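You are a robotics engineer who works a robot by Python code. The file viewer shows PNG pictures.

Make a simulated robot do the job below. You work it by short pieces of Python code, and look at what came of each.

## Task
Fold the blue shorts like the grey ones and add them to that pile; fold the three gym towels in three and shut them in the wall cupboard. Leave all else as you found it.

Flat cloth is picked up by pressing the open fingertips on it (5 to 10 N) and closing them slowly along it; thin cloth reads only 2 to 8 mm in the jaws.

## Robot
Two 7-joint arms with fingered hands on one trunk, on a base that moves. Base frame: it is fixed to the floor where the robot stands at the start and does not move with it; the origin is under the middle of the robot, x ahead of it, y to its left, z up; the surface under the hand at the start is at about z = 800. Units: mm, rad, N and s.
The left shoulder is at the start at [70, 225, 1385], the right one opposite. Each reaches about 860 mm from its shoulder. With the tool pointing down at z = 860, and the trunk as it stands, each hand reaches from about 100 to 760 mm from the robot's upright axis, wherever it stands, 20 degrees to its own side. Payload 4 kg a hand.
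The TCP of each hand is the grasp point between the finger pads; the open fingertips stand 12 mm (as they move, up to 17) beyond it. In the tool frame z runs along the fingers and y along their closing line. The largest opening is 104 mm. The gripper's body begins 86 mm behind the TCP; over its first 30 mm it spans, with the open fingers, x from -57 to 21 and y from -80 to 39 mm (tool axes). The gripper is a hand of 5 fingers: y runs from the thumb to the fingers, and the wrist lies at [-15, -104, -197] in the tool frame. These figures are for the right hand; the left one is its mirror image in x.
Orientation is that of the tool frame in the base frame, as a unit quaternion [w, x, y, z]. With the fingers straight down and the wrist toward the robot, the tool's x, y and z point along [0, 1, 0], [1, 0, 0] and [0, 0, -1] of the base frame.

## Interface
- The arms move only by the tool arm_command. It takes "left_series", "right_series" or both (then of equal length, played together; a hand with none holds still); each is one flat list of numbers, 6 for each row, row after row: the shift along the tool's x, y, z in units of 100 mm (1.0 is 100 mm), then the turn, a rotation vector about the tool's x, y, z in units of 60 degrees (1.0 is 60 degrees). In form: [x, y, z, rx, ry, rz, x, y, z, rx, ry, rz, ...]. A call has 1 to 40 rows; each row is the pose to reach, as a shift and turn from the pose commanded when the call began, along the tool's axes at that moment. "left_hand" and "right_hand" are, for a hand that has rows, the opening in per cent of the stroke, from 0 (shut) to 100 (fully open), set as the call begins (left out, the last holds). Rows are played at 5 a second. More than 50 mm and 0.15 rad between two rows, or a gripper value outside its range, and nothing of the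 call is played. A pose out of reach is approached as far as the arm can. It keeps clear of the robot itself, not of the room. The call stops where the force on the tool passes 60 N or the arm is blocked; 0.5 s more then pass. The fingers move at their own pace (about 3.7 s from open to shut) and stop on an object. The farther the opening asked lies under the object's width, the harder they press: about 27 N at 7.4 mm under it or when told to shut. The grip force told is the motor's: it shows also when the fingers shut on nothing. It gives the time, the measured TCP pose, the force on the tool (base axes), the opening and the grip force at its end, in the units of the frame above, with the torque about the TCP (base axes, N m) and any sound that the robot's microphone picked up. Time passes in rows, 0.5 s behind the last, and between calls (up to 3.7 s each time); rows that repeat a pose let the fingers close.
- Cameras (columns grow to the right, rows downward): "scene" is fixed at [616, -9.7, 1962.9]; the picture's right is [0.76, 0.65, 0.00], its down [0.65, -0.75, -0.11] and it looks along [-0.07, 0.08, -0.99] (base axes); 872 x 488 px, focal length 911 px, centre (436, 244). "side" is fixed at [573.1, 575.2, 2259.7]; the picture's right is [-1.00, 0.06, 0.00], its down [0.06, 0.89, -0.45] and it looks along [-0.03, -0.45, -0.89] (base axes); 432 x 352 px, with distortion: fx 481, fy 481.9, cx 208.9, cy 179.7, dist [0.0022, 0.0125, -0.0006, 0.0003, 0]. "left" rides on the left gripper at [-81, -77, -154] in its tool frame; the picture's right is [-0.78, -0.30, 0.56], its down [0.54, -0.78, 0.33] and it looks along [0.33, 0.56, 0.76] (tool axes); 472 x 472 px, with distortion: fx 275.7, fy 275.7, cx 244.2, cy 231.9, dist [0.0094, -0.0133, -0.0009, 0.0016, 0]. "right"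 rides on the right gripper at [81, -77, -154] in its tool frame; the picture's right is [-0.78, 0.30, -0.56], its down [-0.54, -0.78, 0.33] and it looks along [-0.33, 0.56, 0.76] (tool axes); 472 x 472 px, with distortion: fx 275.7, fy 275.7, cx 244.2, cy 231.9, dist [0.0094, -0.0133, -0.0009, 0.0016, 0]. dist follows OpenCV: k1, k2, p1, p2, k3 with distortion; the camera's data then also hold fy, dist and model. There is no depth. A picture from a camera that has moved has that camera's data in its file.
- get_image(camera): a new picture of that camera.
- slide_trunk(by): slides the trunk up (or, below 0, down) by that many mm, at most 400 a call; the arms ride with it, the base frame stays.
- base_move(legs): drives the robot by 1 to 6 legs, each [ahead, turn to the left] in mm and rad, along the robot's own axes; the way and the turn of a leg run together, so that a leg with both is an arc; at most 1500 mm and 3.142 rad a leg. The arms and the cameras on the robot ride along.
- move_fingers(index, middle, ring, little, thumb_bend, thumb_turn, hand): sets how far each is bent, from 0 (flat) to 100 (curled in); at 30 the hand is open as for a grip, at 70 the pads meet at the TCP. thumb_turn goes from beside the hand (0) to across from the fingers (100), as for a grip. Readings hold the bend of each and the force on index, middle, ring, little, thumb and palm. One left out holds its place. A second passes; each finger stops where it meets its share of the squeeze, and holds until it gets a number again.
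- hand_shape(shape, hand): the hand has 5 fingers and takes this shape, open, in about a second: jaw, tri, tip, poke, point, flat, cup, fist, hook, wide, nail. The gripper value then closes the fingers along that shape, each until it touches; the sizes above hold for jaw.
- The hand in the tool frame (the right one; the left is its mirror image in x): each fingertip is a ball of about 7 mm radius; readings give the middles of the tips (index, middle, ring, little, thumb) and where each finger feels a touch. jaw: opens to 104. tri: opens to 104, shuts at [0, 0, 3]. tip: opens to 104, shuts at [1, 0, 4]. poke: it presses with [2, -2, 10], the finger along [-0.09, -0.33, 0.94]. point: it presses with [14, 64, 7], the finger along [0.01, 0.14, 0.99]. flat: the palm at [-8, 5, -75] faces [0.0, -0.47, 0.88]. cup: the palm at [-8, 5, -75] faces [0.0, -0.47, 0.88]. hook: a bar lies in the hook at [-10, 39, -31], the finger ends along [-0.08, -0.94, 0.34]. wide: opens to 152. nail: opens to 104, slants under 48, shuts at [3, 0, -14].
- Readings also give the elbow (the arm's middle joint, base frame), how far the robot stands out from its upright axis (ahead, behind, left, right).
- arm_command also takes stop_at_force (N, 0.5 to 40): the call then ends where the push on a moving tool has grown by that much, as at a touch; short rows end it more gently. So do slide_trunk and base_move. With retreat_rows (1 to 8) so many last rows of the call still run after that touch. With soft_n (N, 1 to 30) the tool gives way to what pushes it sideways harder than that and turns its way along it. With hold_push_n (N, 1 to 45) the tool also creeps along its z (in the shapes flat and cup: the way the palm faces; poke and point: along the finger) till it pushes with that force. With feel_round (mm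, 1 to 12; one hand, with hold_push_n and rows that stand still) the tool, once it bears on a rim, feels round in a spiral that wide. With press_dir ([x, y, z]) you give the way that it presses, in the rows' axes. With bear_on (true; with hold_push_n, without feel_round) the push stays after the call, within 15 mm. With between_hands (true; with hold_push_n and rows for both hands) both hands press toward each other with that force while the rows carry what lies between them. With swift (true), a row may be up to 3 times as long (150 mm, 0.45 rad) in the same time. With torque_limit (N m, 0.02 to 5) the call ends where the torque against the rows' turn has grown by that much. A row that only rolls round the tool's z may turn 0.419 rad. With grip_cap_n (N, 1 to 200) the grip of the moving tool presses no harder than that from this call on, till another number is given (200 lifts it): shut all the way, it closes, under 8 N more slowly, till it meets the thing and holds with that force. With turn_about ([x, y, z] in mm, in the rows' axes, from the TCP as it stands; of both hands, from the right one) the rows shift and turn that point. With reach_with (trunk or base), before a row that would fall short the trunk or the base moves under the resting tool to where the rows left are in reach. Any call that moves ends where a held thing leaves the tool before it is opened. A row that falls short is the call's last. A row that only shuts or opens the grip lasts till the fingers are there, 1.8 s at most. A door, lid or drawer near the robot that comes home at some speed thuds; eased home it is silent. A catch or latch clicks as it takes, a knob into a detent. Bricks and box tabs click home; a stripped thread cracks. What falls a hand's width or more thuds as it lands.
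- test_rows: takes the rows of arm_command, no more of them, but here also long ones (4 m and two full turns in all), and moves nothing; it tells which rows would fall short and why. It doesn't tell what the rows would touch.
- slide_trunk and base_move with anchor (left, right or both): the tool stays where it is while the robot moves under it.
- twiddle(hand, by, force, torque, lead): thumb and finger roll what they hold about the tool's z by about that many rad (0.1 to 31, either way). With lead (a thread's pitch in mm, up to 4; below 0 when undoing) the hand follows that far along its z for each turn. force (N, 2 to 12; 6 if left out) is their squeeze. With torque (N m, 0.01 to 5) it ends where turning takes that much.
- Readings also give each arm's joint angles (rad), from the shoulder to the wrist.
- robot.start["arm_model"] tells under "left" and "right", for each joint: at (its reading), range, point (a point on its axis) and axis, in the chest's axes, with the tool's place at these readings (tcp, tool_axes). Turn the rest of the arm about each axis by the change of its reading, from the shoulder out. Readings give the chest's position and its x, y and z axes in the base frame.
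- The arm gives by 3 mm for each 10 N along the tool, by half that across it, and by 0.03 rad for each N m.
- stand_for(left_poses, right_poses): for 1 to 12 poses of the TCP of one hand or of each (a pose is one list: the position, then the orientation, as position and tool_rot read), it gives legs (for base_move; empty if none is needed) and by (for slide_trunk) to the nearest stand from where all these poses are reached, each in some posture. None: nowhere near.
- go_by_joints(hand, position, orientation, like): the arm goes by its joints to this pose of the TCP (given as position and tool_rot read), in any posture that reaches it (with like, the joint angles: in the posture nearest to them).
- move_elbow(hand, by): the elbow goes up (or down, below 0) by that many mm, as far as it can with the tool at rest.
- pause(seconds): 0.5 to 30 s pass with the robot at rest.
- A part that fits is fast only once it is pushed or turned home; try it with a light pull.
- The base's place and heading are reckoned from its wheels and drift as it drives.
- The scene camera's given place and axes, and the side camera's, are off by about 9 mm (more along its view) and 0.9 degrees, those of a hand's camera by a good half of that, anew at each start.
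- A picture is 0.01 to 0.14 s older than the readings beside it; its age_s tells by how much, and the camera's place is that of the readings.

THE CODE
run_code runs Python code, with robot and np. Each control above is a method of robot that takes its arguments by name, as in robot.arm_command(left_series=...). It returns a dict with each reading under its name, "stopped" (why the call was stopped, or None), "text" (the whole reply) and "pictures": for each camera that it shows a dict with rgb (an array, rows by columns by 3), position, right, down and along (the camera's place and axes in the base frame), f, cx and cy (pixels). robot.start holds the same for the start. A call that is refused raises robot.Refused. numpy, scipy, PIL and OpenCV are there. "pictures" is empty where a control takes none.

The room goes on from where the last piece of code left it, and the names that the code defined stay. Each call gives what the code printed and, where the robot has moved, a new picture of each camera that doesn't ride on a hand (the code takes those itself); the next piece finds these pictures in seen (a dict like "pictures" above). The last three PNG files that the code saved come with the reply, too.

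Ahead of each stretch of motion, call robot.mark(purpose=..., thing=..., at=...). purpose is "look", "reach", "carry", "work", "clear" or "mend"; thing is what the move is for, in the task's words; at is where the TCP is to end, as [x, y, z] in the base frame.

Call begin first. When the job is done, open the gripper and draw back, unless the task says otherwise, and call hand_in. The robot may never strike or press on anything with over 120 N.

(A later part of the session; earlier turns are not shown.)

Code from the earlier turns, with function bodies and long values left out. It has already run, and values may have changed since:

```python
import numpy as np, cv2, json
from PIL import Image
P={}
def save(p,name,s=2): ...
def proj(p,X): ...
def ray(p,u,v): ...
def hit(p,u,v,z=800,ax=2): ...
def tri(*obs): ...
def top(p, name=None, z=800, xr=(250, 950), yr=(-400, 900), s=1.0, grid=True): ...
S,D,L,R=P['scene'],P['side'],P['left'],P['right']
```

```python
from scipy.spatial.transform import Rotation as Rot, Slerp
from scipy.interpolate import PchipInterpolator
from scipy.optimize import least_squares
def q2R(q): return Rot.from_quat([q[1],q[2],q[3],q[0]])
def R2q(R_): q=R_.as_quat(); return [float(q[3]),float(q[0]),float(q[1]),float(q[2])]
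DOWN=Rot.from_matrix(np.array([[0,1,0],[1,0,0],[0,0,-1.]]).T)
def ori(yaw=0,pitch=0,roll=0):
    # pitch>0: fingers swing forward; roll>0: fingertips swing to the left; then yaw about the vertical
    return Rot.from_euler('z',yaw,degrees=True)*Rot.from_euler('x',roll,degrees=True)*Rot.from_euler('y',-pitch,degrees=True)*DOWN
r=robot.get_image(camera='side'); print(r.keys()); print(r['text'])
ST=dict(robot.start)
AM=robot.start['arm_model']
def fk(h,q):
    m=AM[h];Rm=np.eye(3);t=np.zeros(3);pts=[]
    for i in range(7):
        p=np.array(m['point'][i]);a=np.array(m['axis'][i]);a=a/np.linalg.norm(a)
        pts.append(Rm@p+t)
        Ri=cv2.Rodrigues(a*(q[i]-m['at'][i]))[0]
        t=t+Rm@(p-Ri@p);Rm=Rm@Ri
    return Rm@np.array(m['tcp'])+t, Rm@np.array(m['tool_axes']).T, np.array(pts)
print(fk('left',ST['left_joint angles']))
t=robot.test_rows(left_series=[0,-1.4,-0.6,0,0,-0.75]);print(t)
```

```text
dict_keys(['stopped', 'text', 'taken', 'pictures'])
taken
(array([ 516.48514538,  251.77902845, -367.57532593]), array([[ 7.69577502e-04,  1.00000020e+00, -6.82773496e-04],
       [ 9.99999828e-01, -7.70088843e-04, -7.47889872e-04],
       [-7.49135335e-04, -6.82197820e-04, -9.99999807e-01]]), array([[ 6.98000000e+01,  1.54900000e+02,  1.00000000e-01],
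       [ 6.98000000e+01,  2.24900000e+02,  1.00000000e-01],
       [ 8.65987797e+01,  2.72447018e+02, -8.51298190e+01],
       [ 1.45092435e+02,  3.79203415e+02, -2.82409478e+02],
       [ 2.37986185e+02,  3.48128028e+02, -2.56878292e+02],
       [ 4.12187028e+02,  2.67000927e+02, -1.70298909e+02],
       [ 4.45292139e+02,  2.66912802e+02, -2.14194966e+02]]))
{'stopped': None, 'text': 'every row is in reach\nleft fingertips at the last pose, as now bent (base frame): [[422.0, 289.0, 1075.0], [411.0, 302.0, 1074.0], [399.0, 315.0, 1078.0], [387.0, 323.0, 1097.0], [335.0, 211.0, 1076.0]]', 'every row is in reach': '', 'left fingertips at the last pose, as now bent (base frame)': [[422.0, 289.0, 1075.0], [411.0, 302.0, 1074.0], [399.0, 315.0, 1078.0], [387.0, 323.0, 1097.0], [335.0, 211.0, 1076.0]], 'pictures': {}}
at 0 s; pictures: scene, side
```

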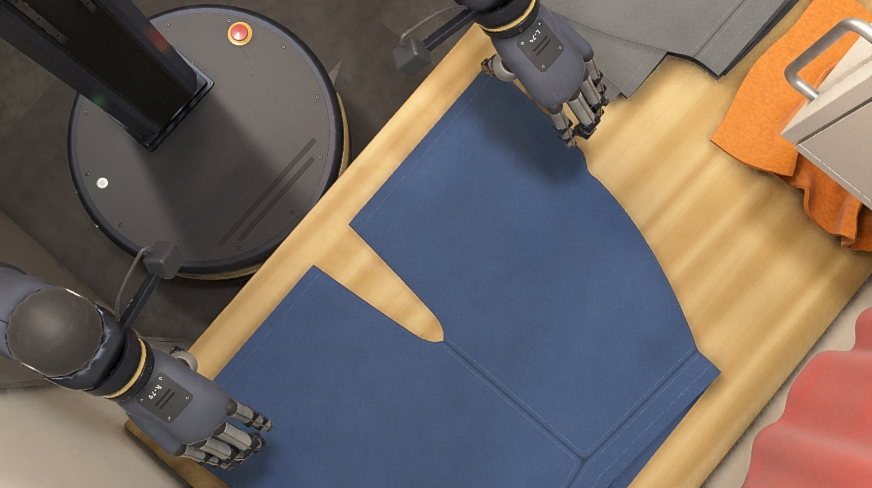

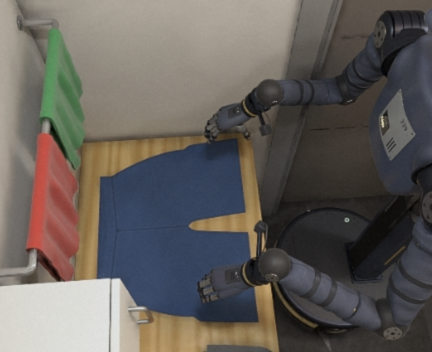

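```python
def upd(r,quiet=False):
    global LAST
    LAST=r
    for k,v in r.items():
        if k not in('pictures','text'): ST[k]=v
    if not quiet: show(r)
    return r
def ypr(R_):
    M=(R_*DOWN.inv()); e=M.as_euler('ZXY',degrees=True); return np.round([e[0],-e[2],e[1]],1)
def show(r=None):
    print('t',ST['time'],'stopped:',(r or {}).get('stopped'),'base',ST['robot x, y, heading'],'chest z',ST['chest position'][2])
    for h in('left','right'):
        print(' ',h,ST[h+'_position'],'ypr',ypr(q2R(ST[h+'_tool_rot'])),'F',ST[h+'_contact_force'],'open',ST[h+'_opening'],'grip',ST[h+'_gripper_force'],'elb',ST[h+'_elbow'])
    if r:
        known=set(robot.start.keys())
        ex={k:v for k,v in r.items() if k not in known}
        if ex: print('  extra',ex)
def pose(h): return np.array(ST[h+'_position'],float),q2R(ST[h+'_tool_rot'])
def mkrows(h,poses,base=None):
    p0,R0=base or pose(h);out=[]
    for p,R_ in poses:
        out+=list(R0.inv().apply(np.array(p)-p0)/100)+list((R0.inv()*R_).as_rotvec()/(np.pi/3))
    return [float(x) for x in out]
def plan(left=None,right=None,step=35,astep=0.12,ease=True,n=None,smooth=True):
    # left/right: equally many waypoints (pos,Rot or None); returns dense poses
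    W={h:w for h,w in(('left',left),('right',right)) if w}
    K=len(next(iter(W.values())));full={}
    for h,w in W.items():
        assert len(w)==K
        l=[pose(h)]
        for p,R_ in w: l.append((np.array(p,float) if p is not None else l[-1][0],R_ if R_ is not None else l[-1][1]))
        full[h]=l
    seg=[max(max(np.linalg.norm(l[i+1][0]-l[i][0])/step,(l[i][1].inv()*l[i+1][1]).magnitude()/astep,0.05) for l in full.values()) for i in range(K)]
    T=np.r_[0,np.cumsum(seg)]
    N=n or max(1,int(np.ceil(T[-1]*(1.15 if ease else 1))))
    while True:
        s=np.arange(1,N+1)/N
        if ease and N>3:
            v=np.minimum(1,np.minimum(np.arange(1,N+1),np.arange(N,0,-1))/2.5);s=np.cumsum(v)/v.sum()
        t=np.clip(s*T[-1],0,T[-1]);out={};ok=True
        for h,l in full.items():
            Pp=np.array([a for a,b in l])
            pos=PchipInterpolator(T,Pp)(t) if smooth and K>1 else np.stack([np.interp(t,T,Pp[:,i]) for i in range(3)],1)
            rs=Slerp(T,Rot.concatenate([b for a,b in l]))(t)
            out[h]=[(pos[i],rs[i]) for i in range(N)]
            seq=[l[0]]+out[h]
            for a,b in zip(seq,seq[1:]):
                if np.linalg.norm(a[0]-b[0])>48 or (a[1].inv()*b[1]).magnitude()>0.145: ok=False
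        if ok: return out
        N+=1
def play(pl,lh=None,rh=None,quiet=False,hold=0,**kw):
    pl={h:list(v)+[v[-1]]*hold for h,v in pl.items()}
    N=len(next(iter(pl.values())));i=0
    while i<N:
        m=N-i if N-i<=40 else min(40,(N-i+1)//2)
        a={h+'_series':mkrows(h,v[i:i+m]) for h,v in pl.items()}
        if lh is not None and i==0:a['left_hand']=lh
        if rh is not None and i==0:a['right_hand']=rh
        r=upd(robot.arm_command(**a,**kw),True);i+=m
        if r['stopped']:break
    if not quiet: show(r)
    return r
def go(left=None,right=None,step=35,astep=0.12,ease=True,n=None,smooth=True,**kw):
    return play(plan(left,right,step,astep,ease,n,smooth),**kw)
def test(left=None,right=None):
    a={}
    for h,w in(('left',left),('right',right)):
        if w:a[h+'_series']=mkrows(h,w)
    t=robot.test_rows(**a);print('\n'.join(l for l in t['text'].split('\n') if 'fingertips' not in l));return t
def pic(c,name=None,s=2):
    p=robot.get_image(camera=c)['pictures'][c];P[c]=p
    if name: save(p,name,s)
    return p
P0=dict(P)
robot.mark(purpose='look',thing='grey shorts pile',at=[400,300,1090])
go(left=[([400,300,1090],ori(55,10))])
p=pic('left','a.png');top(p,'b.png',xr=(200,1000),yr=(100,900),z=820)
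```

```text
t 2.5 stopped: None base [-0.6, -1.5, -0.001] chest z 1385.2
  left [400.0, 300.4, 1090.4] ypr [54.8 10.1 -0.3] F [1.3, 0.0, 0.7] open 103.7 grip 0.0 elb [93.0, 289.0, 1062.0]
  right [472.2, -191.1, 1011.0] ypr [-0. -0.  0.] F [0.0, 0.1, 0.0] open 103.7 grip 0.1 elb [110.0, -308.0, 1068.0]
  extra {"left joints allow a turn about the tool's z of": [5.411, -0.524]}
at 2 s; pictures: scene, side, a.png, b.png
```

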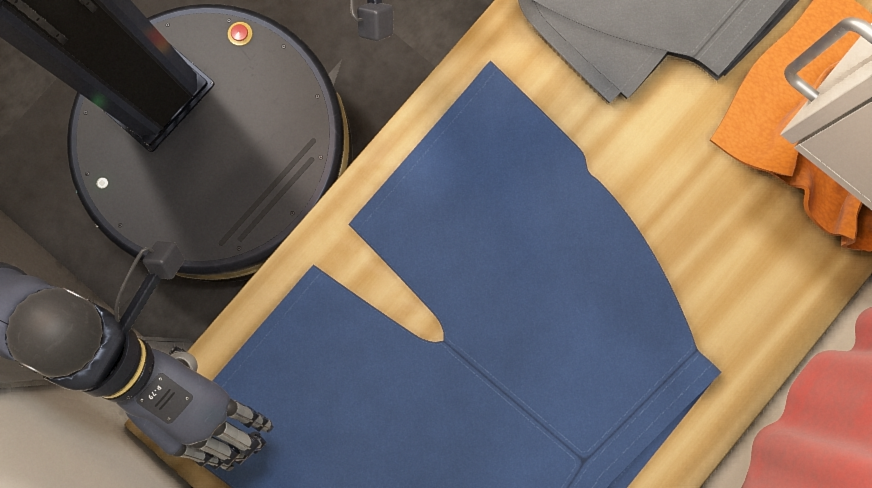

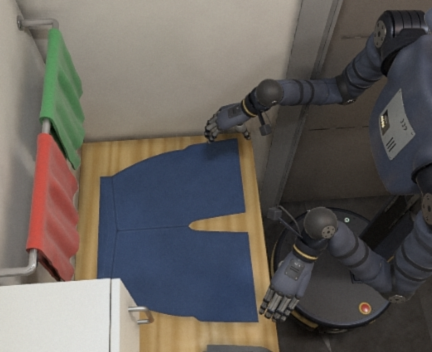

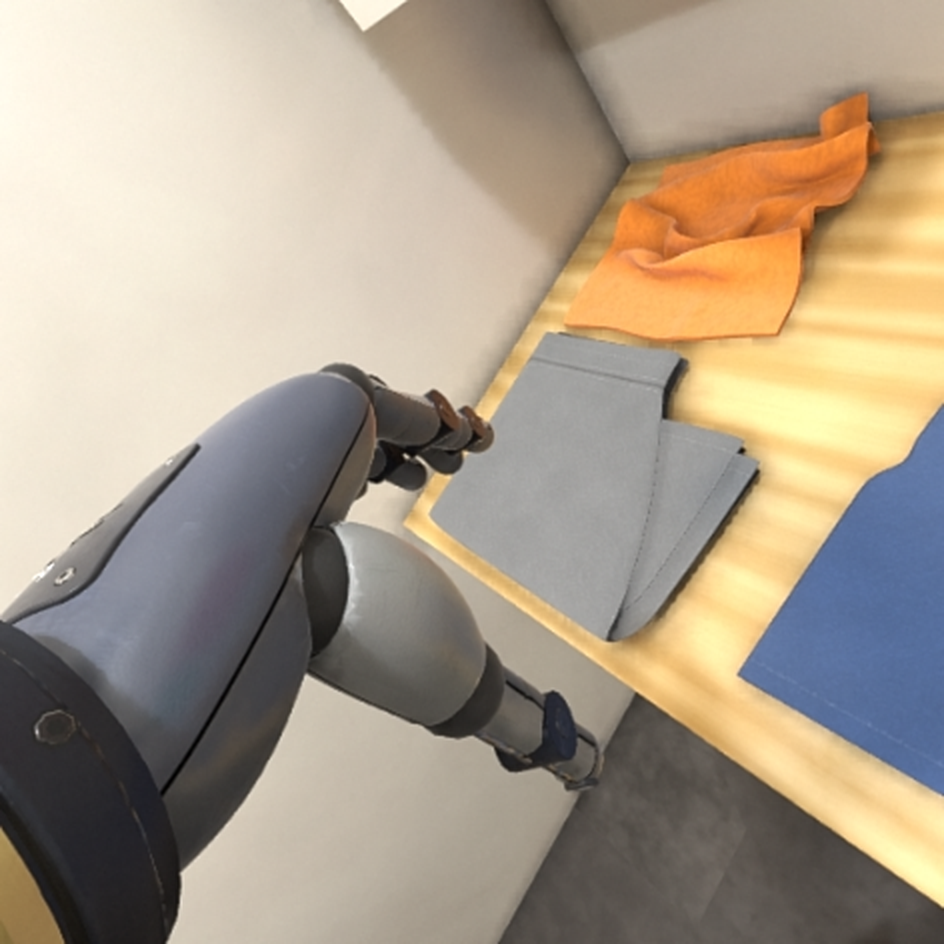

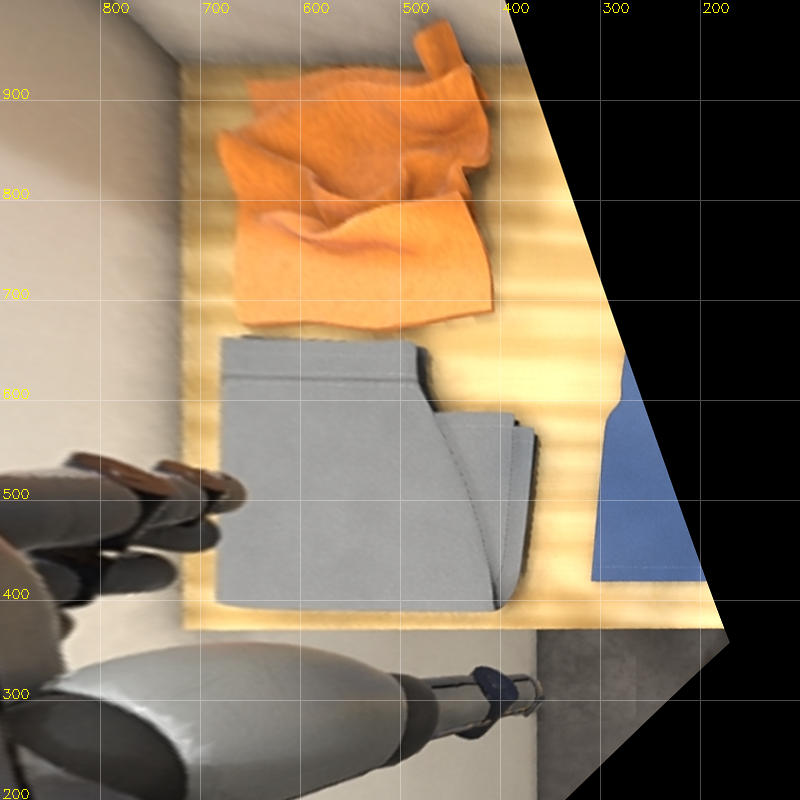

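```python
L1=P['left'];S1=seen['scene']
print('floor-wall',hit(L1,637/2,695/2,0),hit(L1,500/2,940/2,0),hit(L1,940/2,905/2,0))
print('table corners',hit(L1,404/2,524/2),hit(L1,629/2,163/2))
print('cupb left low corner',hit(L1,363/2,30/2,z=1158),hit(L1,363/2,30/2,z=720,ax=0))
print('waist corner top',tri((L1,681/2,353/2),(S1,720,76)))
print('hem top',tri((L1,744/2,440/2),(S1,627,98)))
print('hem low',tri((L1,759/2,461/2),(S1,612,103)))
print('blue hem',tri((L1,740/2,675/2),(S1,492,62)))
print('orange corner',tri((L1,779/2,334/2),(S1,711,140)))
save(L1['rgb'][150:340,200:400],'a.png',6)
save(S1['rgb'][0:130,500:800],'b.png',4.5)
```

```text
floor-wall [294.6 743.7   0. ] [-283.5  746.3    0. ] [302.2 191.8   0. ]
table corners [370.2 738.5 800. ] [960.  746.1 800. ]
cupb left low corner [ 719.3  688.3 1158. ] [ 720.   689.4 1157.8]
waist corner top (array([669.7, 498.2, 801.7]), [0.6, 0.6])
hem top (array([596.2, 397.1, 797.6]), [0.3, 0.3])
hem low (array([585.5, 382.2, 787. ]), [0.1, 0.1])
blue hem (array([422.6, 332.6, 744.3]), [0.7, 0.7])
orange corner (array([716.9, 429.5, 780.8]), [1.7, 1.7])
at 2 s; pictures: a.png, b.png
```

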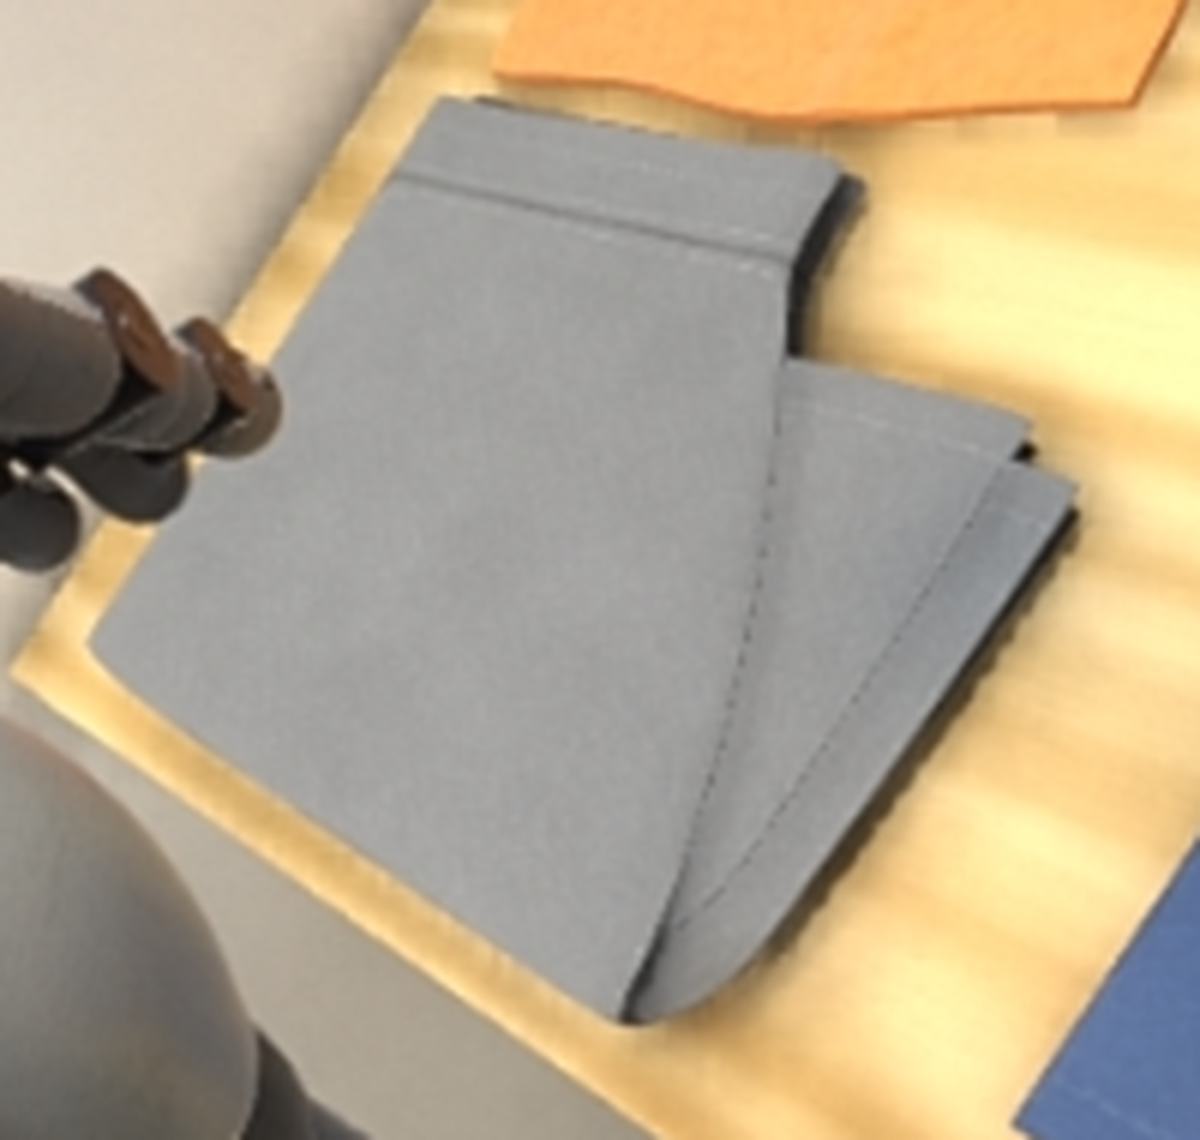

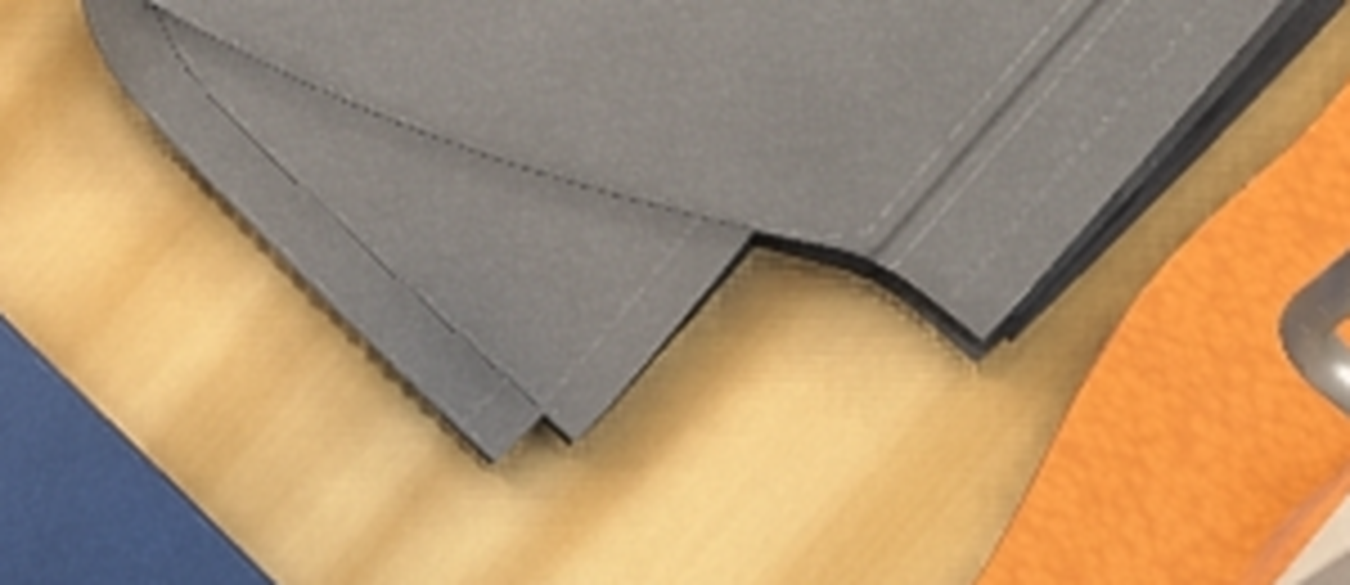

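```python
nom={'hemLo':(419,313,804),'hemLi':(419,34,804),'hemRi':(419,-34,804),'hemRo':(419,-313,804),'crotch':(608,0,804),'wL':(898,197,808),'wR':(898,-197,808),'junc':(840,0,805),
     'tFR':(370,-340,800),'tBR':(965,-340,800),'tFL':(370,742,800),'tBL':(965,742,800)}
views={'scene':S1,'side':seen['side'],'left0':P0['left'],'left1':L1,'right0':P0['right']}
tiles=[];meta=[]
for vn,p in views.items():
    for k,X in nom.items():
        u,v=proj(p,X);H,W=p['rgb'].shape[:2]
        if -5<u<W+5 and -5<v<H+5:
            u0,v0=int(round(u))-16,int(round(v))-16
            im=np.array(Image.fromarray(p['rgb']).crop((u0,v0,u0+32,v0+32)).resize((160,160),Image.BICUBIC))
            cv2.putText(im,f'{len(tiles)} {vn} {k}',(2,12),0,0.42,(255,0,0),1)
            tiles.append(im);meta.append((vn,k,u0,v0))
while len(tiles)%8: tiles.append(np.zeros((160,160,3),np.uint8))
Image.fromarray(np.vstack([np.hstack(tiles[i:i+8]) for i in range(0,len(tiles),8)])).save('a.png')
```

```text
at 2 s; pictures: a.png
```

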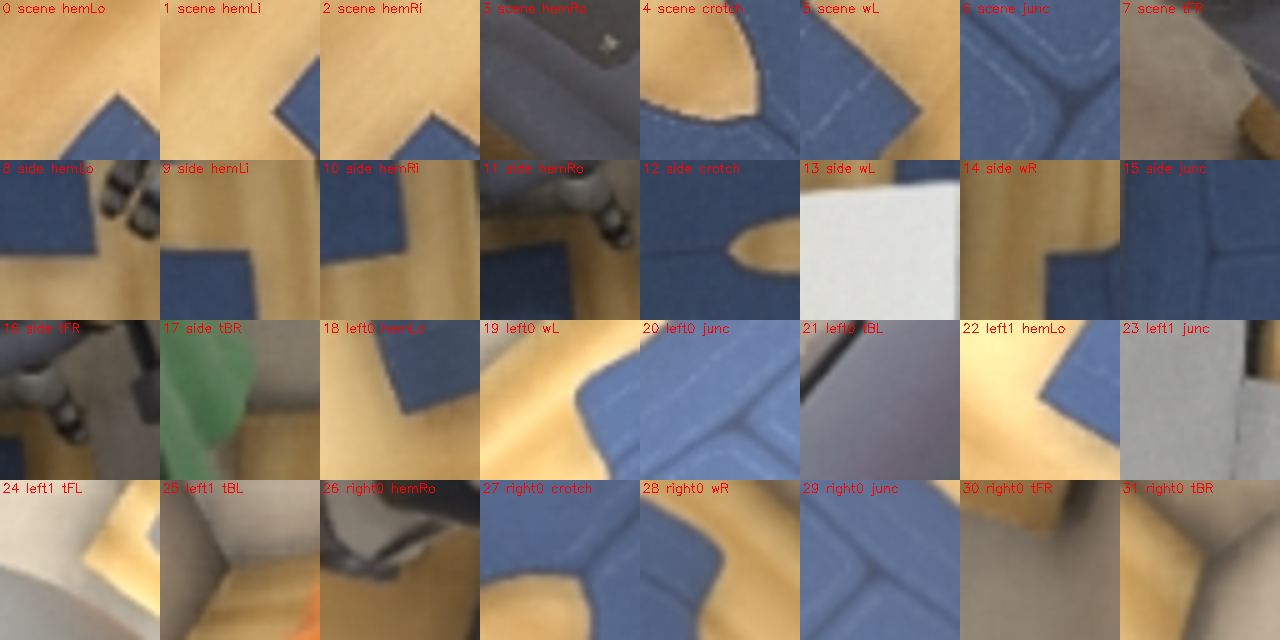

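```python
clk={0:(118,94),1:(273,112),2:(433,113),4:(759,117),5:(922,111),6:(1072,100),7:(1238,124),8:(97,255),9:(251,251),10:(408,250),11:(567,241),12:(727,250),14:(1045,255),15:(1213,255),
18:(403,415),19:(574,398),20:(739,420),22:(1040,397),24:(83,558),25:(230,568),27:(580,575),28:(726,556),29:(873,578),30:(1056,535),31:(1202,555)}
OBS=[]
for i,(a,b) in clk.items():
    vn,k,u0,v0=meta[i];OBS.append((vn,k,u0+(a%160)/5-0.5,v0+(b%160)/5-0.5))
OBS+=[('scene','cup',780.4,134.1),('side','cup',418/3-.3,918/3-.3),('scene','or',710.3,139.7),('left1','or',389.3,166.8),('scene','g1',500+571/4.5-.4,441/4.5-.4),('left1','g1',200+1033/6-.4,150+428/6-.4),
('scene','g2',500+492/4.5-.4,460/4.5-.4),('left1','g2',200+1078/6-.4,150+490/6-.4),('scene','g3',500+983/4.5-.4,341/4.5-.4),('left1','g3',200+838/6-.4,150+163/6-.4)]
nom2=dict(nom);nom2.update({'cup':(720,337,1160),'or':(705,420,803),'g1':(588,390,815),'g2':(577,372,810),'g3':(662,490,820)})
def corr(p,c):
    q=dict(p);B=np.array([p['right'],p['down'],p['along']]).T
    B2=B@Rot.from_rotvec(c[3:]).as_matrix()
    q['position']=p['position']+B@c[:3];q['right'],q['down'],q['along']=B2.T;return q
keys=list(nom2);cams=['scene','side','left','right']
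def res(x):
    C={c:x[6*i:6*i+6] for i,c in enumerate(cams)};X={k:x[24+3*i:27+3*i] for i,k in enumerate(keys)}
    r=[]
    for vn,k,u,v in OBS:
        r+=list((proj(corr(views[vn],C[vn.rstrip('01')]),X[k])-[u,v])/0.6)
    for c in cams:
        s=1 if c in('scene','side') else .55
        r+=list(C[c][:3]/(np.array([5,5,8])*s))+list(C[c][3:]/(0.009*s))
    for k in keys:
        sz=1.5 if k[0]=='t' else 3 if k[:3] in('hem','cro','jun','or') else 30
        r.append((X[k][2]-nom2[k][2])/sz);r+=list((X[k][:2]-nom2[k][:2])/100)
    return np.array(r)
x0=np.r_[np.zeros(24),np.array([nom2[k] for k in keys],float).ravel()]
sol=least_squares(res,x0,x_scale=np.r_[np.tile([1,1,1,.002,.002,.002],4),np.ones(3*len(keys))])
CC={c:sol.x[6*i:6*i+6] for i,c in enumerate(cams)}
print(sol.cost,np.abs(sol.fun[:2*len(OBS)]).max())
for c in cams:print(c,CC[c][:3].round(1),np.degrees(CC[c][3:]).round(2))
for i,k in enumerate(keys):print(k,sol.x[24+3*i:27+3*i].round(1))
def pic(c,name=None,s=2):
    p=corr(robot.get_image(camera=c)['pictures'][c],CC[c]);P[c]=p
    if name: save(p,name,s)
    return p
```

```text
7.277236836850543 1.393860591838158
scene [-1.9 -0.4  1.4] [ 0.37 -0.31 -0.01]
side [-0.4 -0.1  2.3] [ 0.17 -0.14  0.18]
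left [-3.1  0.5 -0.1] [ 0.01 -0.19 -0.08]
right [-0.6 -0.7 -5.2] [ 0.01 -0.09  0.09]
hemLo [417.4 317.1 805.7]
hemLi [418.5  34.  803.2]
hemRi [419.3 -34.3 804.6]
hemRo [ 420.  -318.8  804. ]
crotch [6.088e+02 2.000e-01 8.029e+02]
wL [896.3 197.6 811.7]
wR [ 898.8 -193.5  811.6]
junc [836.2   2.6 802.8]
tFR [ 372.8 -340.6  800. ]
tBR [ 973. -337.  800.]
tFL [367.1 750.8 800. ]
tBL [962.6 755.8 800. ]
cup [ 717.8  329.6 1171. ]
or [702.  422.5 802.1]
g1 [584.3 390.7 817.5]
g2 [570.7 371.9 816.4]
g3 [654.6 488.4 823. ]
at 2 s; pictures: none, as the robot has not moved
```

```python
def emu(poses,base,zs):
    # world poses for a robot at base=(x,y,deg), chest height zs -> poses for the robot as it stands now
    x,y,th=ST['robot x, y, heading'];zc=ST['chest position'][2]
    Rb=Rot.from_euler('z',base[2],degrees=True);Rn=Rot.from_euler('z',th)
    return [((Rn*Rb.inv()).apply(np.array(p,float)-[base[0],base[1],zs])+[x,y,zc],Rn*Rb.inv()*R_) for p,R_ in poses]
def etest(base,zs,left=None,right=None):
    return test(left=emu(left,base,zs) if left else None,right=emu(right,base,zs) if right else None)
for base,zs in [((100,180,-15),1200),((90,190,-20),1250),((80,180,-20),1200)]:
  for yl,yr in [(0,0),(-20,20)]:
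    print('---',base,zs,yl,yr)
    etest(base,zs,left=[([800,180,900],ori(yl)),([865,180,815],ori(yl)),([862,120,880],ori(yl,0,-10)),([862,30,920],ori(yl,15,-20))],
       right=[([470,200,900],ori(yr)),([455,298,815],ori(yr)),([460,200,920],ori(yr,0,-10)),([460,50,990],ori(yr,15,-20))])
for base,zs in [((100,180,-50),1200),((90,190,-50),1250)]:
    print('---',base,zs)
    etest(base,zs,left=[([862,30,920],ori(0,15,-20)),([862,-100,890],ori(0,15,-35)),([862,-180,825],ori(0,15,-45))],
       right=[([460,50,990],ori(0,15,-20)),([460,-160,930],ori(0,15,-35)),([460,-295,825],ori(0,15,-45))])
```

```text
--- (100, 180, -15) 1200 0 0
every row is in reach
--- (100, 180, -15) 1200 -20 20
right hand would fall short: row 4 (row 4: joint 4 at its end (1 is at the shoulder); short by 27.0 mm and 0.052 rad; the last pose is in reach with the trunk moved by -200.0 mm; with reach_with the robot looks for a place from which the rows are in reach)
--- (90, 190, -20) 1250 0 0
every row is in reach
--- (90, 190, -20) 1250 -20 20
every row is in reach
--- (80, 180, -20) 1200 0 0
right hand would fall short: row 2 (row 2: the arm would meet the robot's body; short by 11.0 mm and 0.0 rad; another posture of the arm reaches the last pose; with reach_with the robot looks for a place from which the rows are in reach)
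--- (80, 180, -20) 1200 -20 20
every row is in reach
--- (100, 180, -50) 1200
every row is in reach
--- (90, 190, -50) 1250
every row is in reach
at 2 s; pictures: scene, side
```

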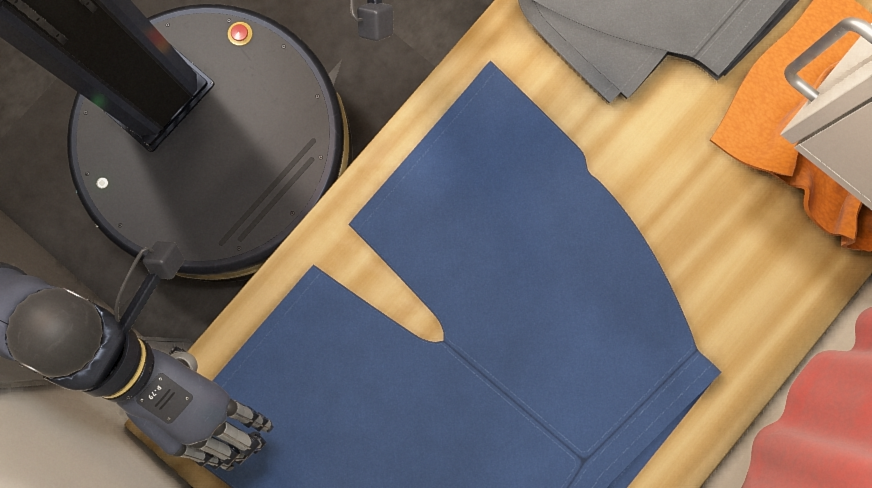

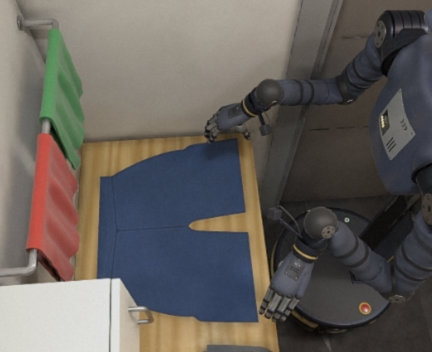

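```python
def simlegs(legs,start=None,n=20):
    x,y,th=start if start is not None else ST['robot x, y, heading'];out=[(x,y,th)]
    for a,t in legs:
        for i in range(n):
            x+=a/n*np.cos(th+t/n/2);y+=a/n*np.sin(th+t/n/2);th+=t/n;out.append((x,y,th))
    return np.array(out)
def clear2d(tr,pts):
    res={}
    for k,(a,l,r_) in pts.items():
        X=tr[:,0]+a*np.cos(tr[:,2])-l*np.sin(tr[:,2]);Y=tr[:,1]+a*np.sin(tr[:,2])+l*np.cos(tr[:,2])
        dfr=np.hypot(np.maximum(150-X,0),np.maximum(Y+332,0))
        res[k]=(round(float(np.minimum(dfr,Y+400).min()-r_)),round(float((744-Y).min()-r_)),round(float(X.max()+r_)))
    return res
pts={'relb':(110,-308,60),'rhand':(500,-215,50),'lhand':(520,170,50),'lelb':(150,380,60),'base':(0,0,272),'col':(-200,0,100)}
def solve_legs(f,x0,goal):
    s=least_squares(lambda x:(simlegs(f(x))[-1]-goal)*[1,1,300],x0);return f(s.x)
goal=np.array([90,190,np.radians(-20)])
for back,t0 in[(-110,0.3),(-130,0.4),(-150,0.5)]:
    legs=solve_legs(lambda x:[[back,t0],[40,x[0]],[x[1],0],[70,x[2]]],[0.5,150,-1.2],goal)
    print(np.round(legs,3).tolist(),clear2d(simlegs(legs),pts))
```

```text
[[-110.0, 0.3], [40.0, 0.696], [195.004, 0.0], [70.0, -1.344]] {'relb': (-13, 590, 407), 'rhand': (65, 222, 648), 'lhand': (450, -4, 687), 'lelb': (650, 86, 421), 'base': (91, 279, 362), 'col': (138, 386, 20)}
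[[-130.0, 0.4], [40.0, 0.55], [212.962, 0.0], [70.0, -1.298]] {'relb': (-13, 603, 402), 'rhand': (65, 242, 647), 'lhand': (450, 2, 687), 'lelb': (650, 86, 421), 'base': (91, 279, 362), 'col': (135, 386, 11)}
[[-150.0, 0.5], [40.0, 0.416], [232.081, 0.0], [70.0, -1.264]] {'relb': (-13, 613, 398), 'rhand': (65, 257, 646), 'lhand': (450, 6, 687), 'lelb': (650, 86, 421), 'base': (90, 279, 362), 'col': (129, 386, 5)}
at 2 s; pictures: none, as the robot has not moved
```

```python
robot.mark(purpose='reach',thing='blue shorts',at=[865,180,815])
go(left=[([460,110,1070],ori(-5))],lh=55,quiet=True)
legs=solve_legs(lambda x:[[-130,0.25],[30,x[0]],[x[1],0],[70,x[2]]],[0.5,150,-1.2],goal)
pts['lhand']=(500,140,50);pts['lelb']=(ST['left_elbow'][0],ST['left_elbow'][1],60)
print(legs,clear2d(simlegs(legs),pts))
upd(robot.base_move(legs=[[float(a),float(b)] for a,b in legs]))
upd(robot.slide_trunk(by=-135))
top(pic('left'),'a.png',z=803,xr=(300,1000),yr=(-400,500));top(pic('right'),'b.png',z=803,xr=(300,1000),yr=(-400,500));top(pic('scene'),'c.png',z=803,xr=(300,1000),yr=(-400,500))
```

```text
[[-130, 0.25], [30, np.float64(0.6700394087311182)], [np.float64(217.4936450992552), 0], [70, np.float64(-1.268105259129984)]] {'relb': (-13, 612, 399), 'rhand': (65, 255, 646), 'lhand': (420, 40, 658), 'lelb': (556, 166, 406), 'base': (91, 279, 362), 'col': (140, 386, 6)}
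t 12.8 stopped: None base [87.4, 197.9, -0.344] chest z 1384.7
  left [560.2, 144.8, 1069.0] ypr [-24.4  -0.2   0.1] F [2.0, 0.3, 0.6] open 55.7 grip 0.0 elb [344.0, 408.0, 1075.0]
  right [470.0, -142.5, 1011.6] ypr [-19.5  -0.    0. ] F [0.1, -0.9, 0.8] open 103.7 grip 0.1 elb [90.0, -132.0, 1067.0]
t 14.9 stopped: None base [87.3, 198.0, -0.342] chest z 1250.1
  left [560.9, 144.5, 934.2] ypr [-24.4  -0.3   0. ] F [0.2, -1.4, 1.0] open 55.7 grip 0.1 elb [343.0, 408.0, 940.0]
  right [470.6, -142.7, 877.4] ypr [-19.5   0.2   0. ] F [-0.2, -0.5, 1.6] open 103.7 grip 0.1 elb [91.0, -132.0, 933.0]
at 15 s; pictures: scene, side, a.png, b.png, c.png
```

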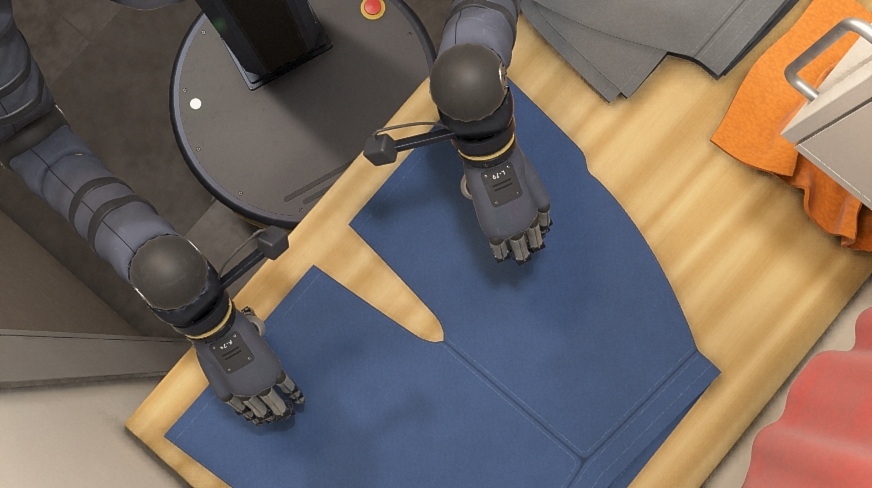

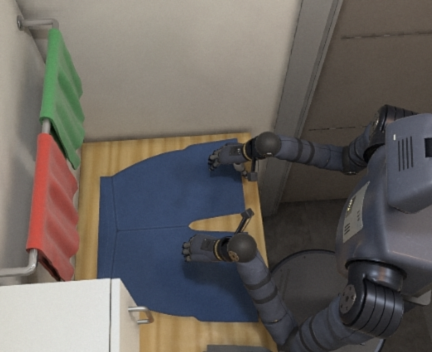

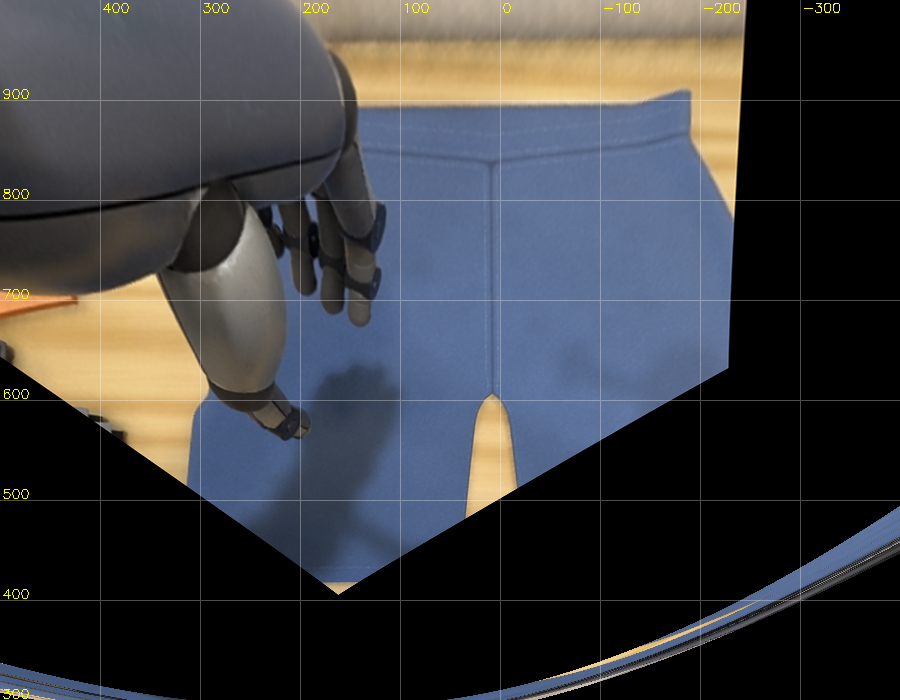

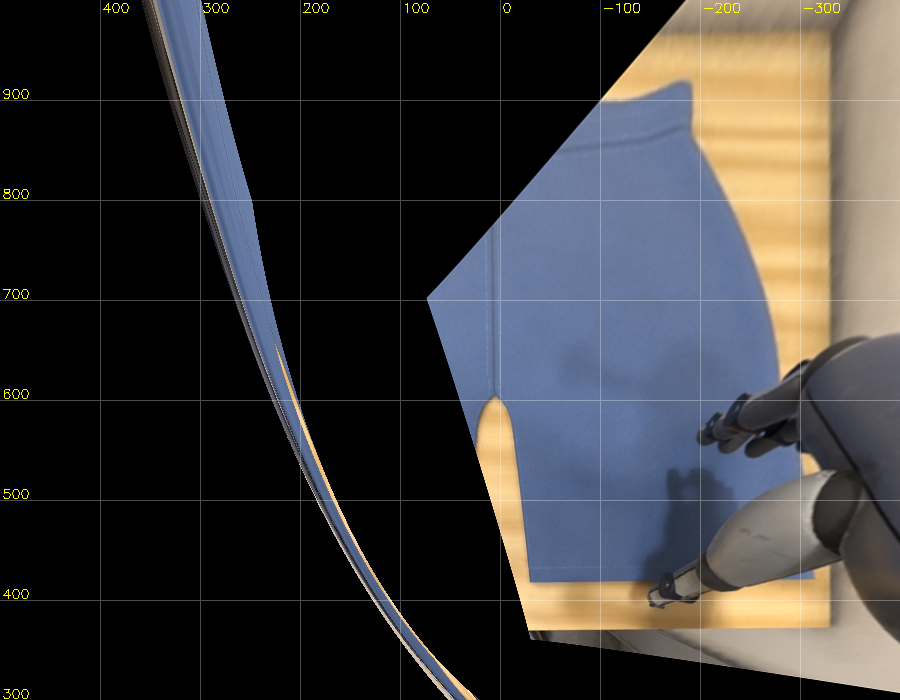

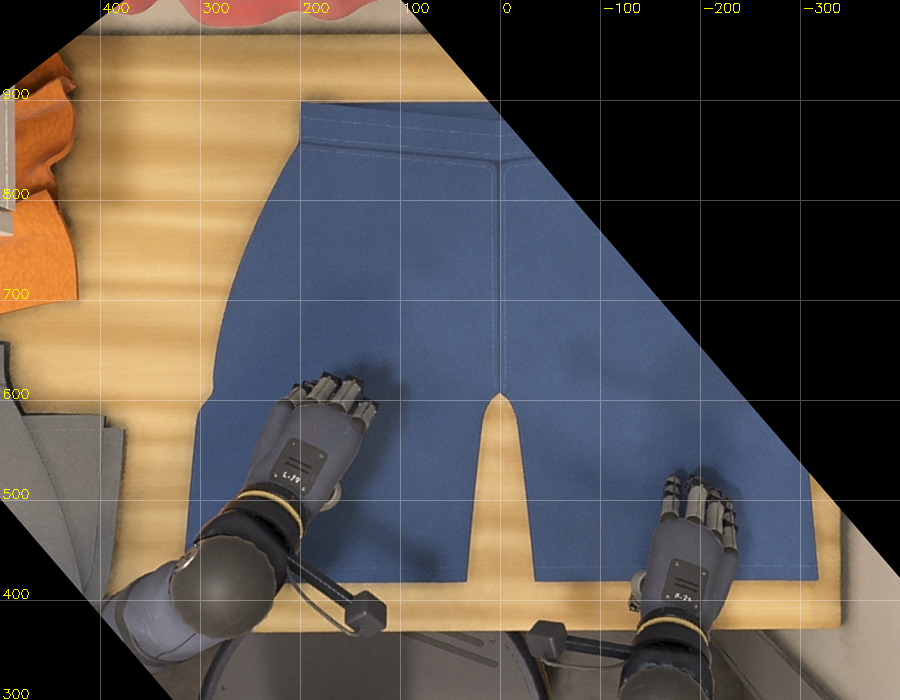

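```python
wl=[([740,170,915],ori(-10)),([835,180,875],ori(0)),([855,181,832],ori(0))]
wr=[([485,20,885],ori(0)),([470,240,872],ori(10)),([457,300,832],ori(10))]
test(wl,wr)
robot.mark(purpose='reach',thing='blue shorts',at=[855,181,820])
go(left=wl,right=wr,lh=46,rh=46)
print(ST['left_fingertips'],ST['right_fingertips'])
pic('left','a.png');pic('right','b.png');top(pic('scene'),'c.png',z=803,xr=(300,1000),yr=(-400,500))
```

```text
every row is in reach
t 18.7 stopped: None base [87.3, 198.0, -0.342] chest z 1249.8
  left [854.4, 181.2, 832.1] ypr [0.2 0.  0.2] F [0.1, -0.9, 0.6] open 48.3 grip 0.0 elb [480.0, 350.0, 1035.0]
  right [456.7, 300.7, 832.0] ypr [10.1  0.   0.2] F [-0.8, -0.6, 0.4] open 46.9 grip 0.0 elb [272.0, -28.0, 980.0]
  extra {"left joints allow a turn about the tool's z of": [1.047, -0.698], "right joints allow a turn about the tool's z of": [0.0, -1.92]}
[[-5.9, 30.7, 3.1], [11.5, 30.6, 4.0], [27.1, 32.2, 0.1], [42.7, 34.7, -12.1], [0.3, -31.4, 2.5]] [[5.7, 31.3, 4.0], [-11.0, 31.6, 3.7], [-26.9, 30.6, -0.4], [-42.4, 33.6, -12.5], [-0.6, -30.8, 2.9]]
at 19 s; pictures: scene, side, a.png, b.png, c.png
```

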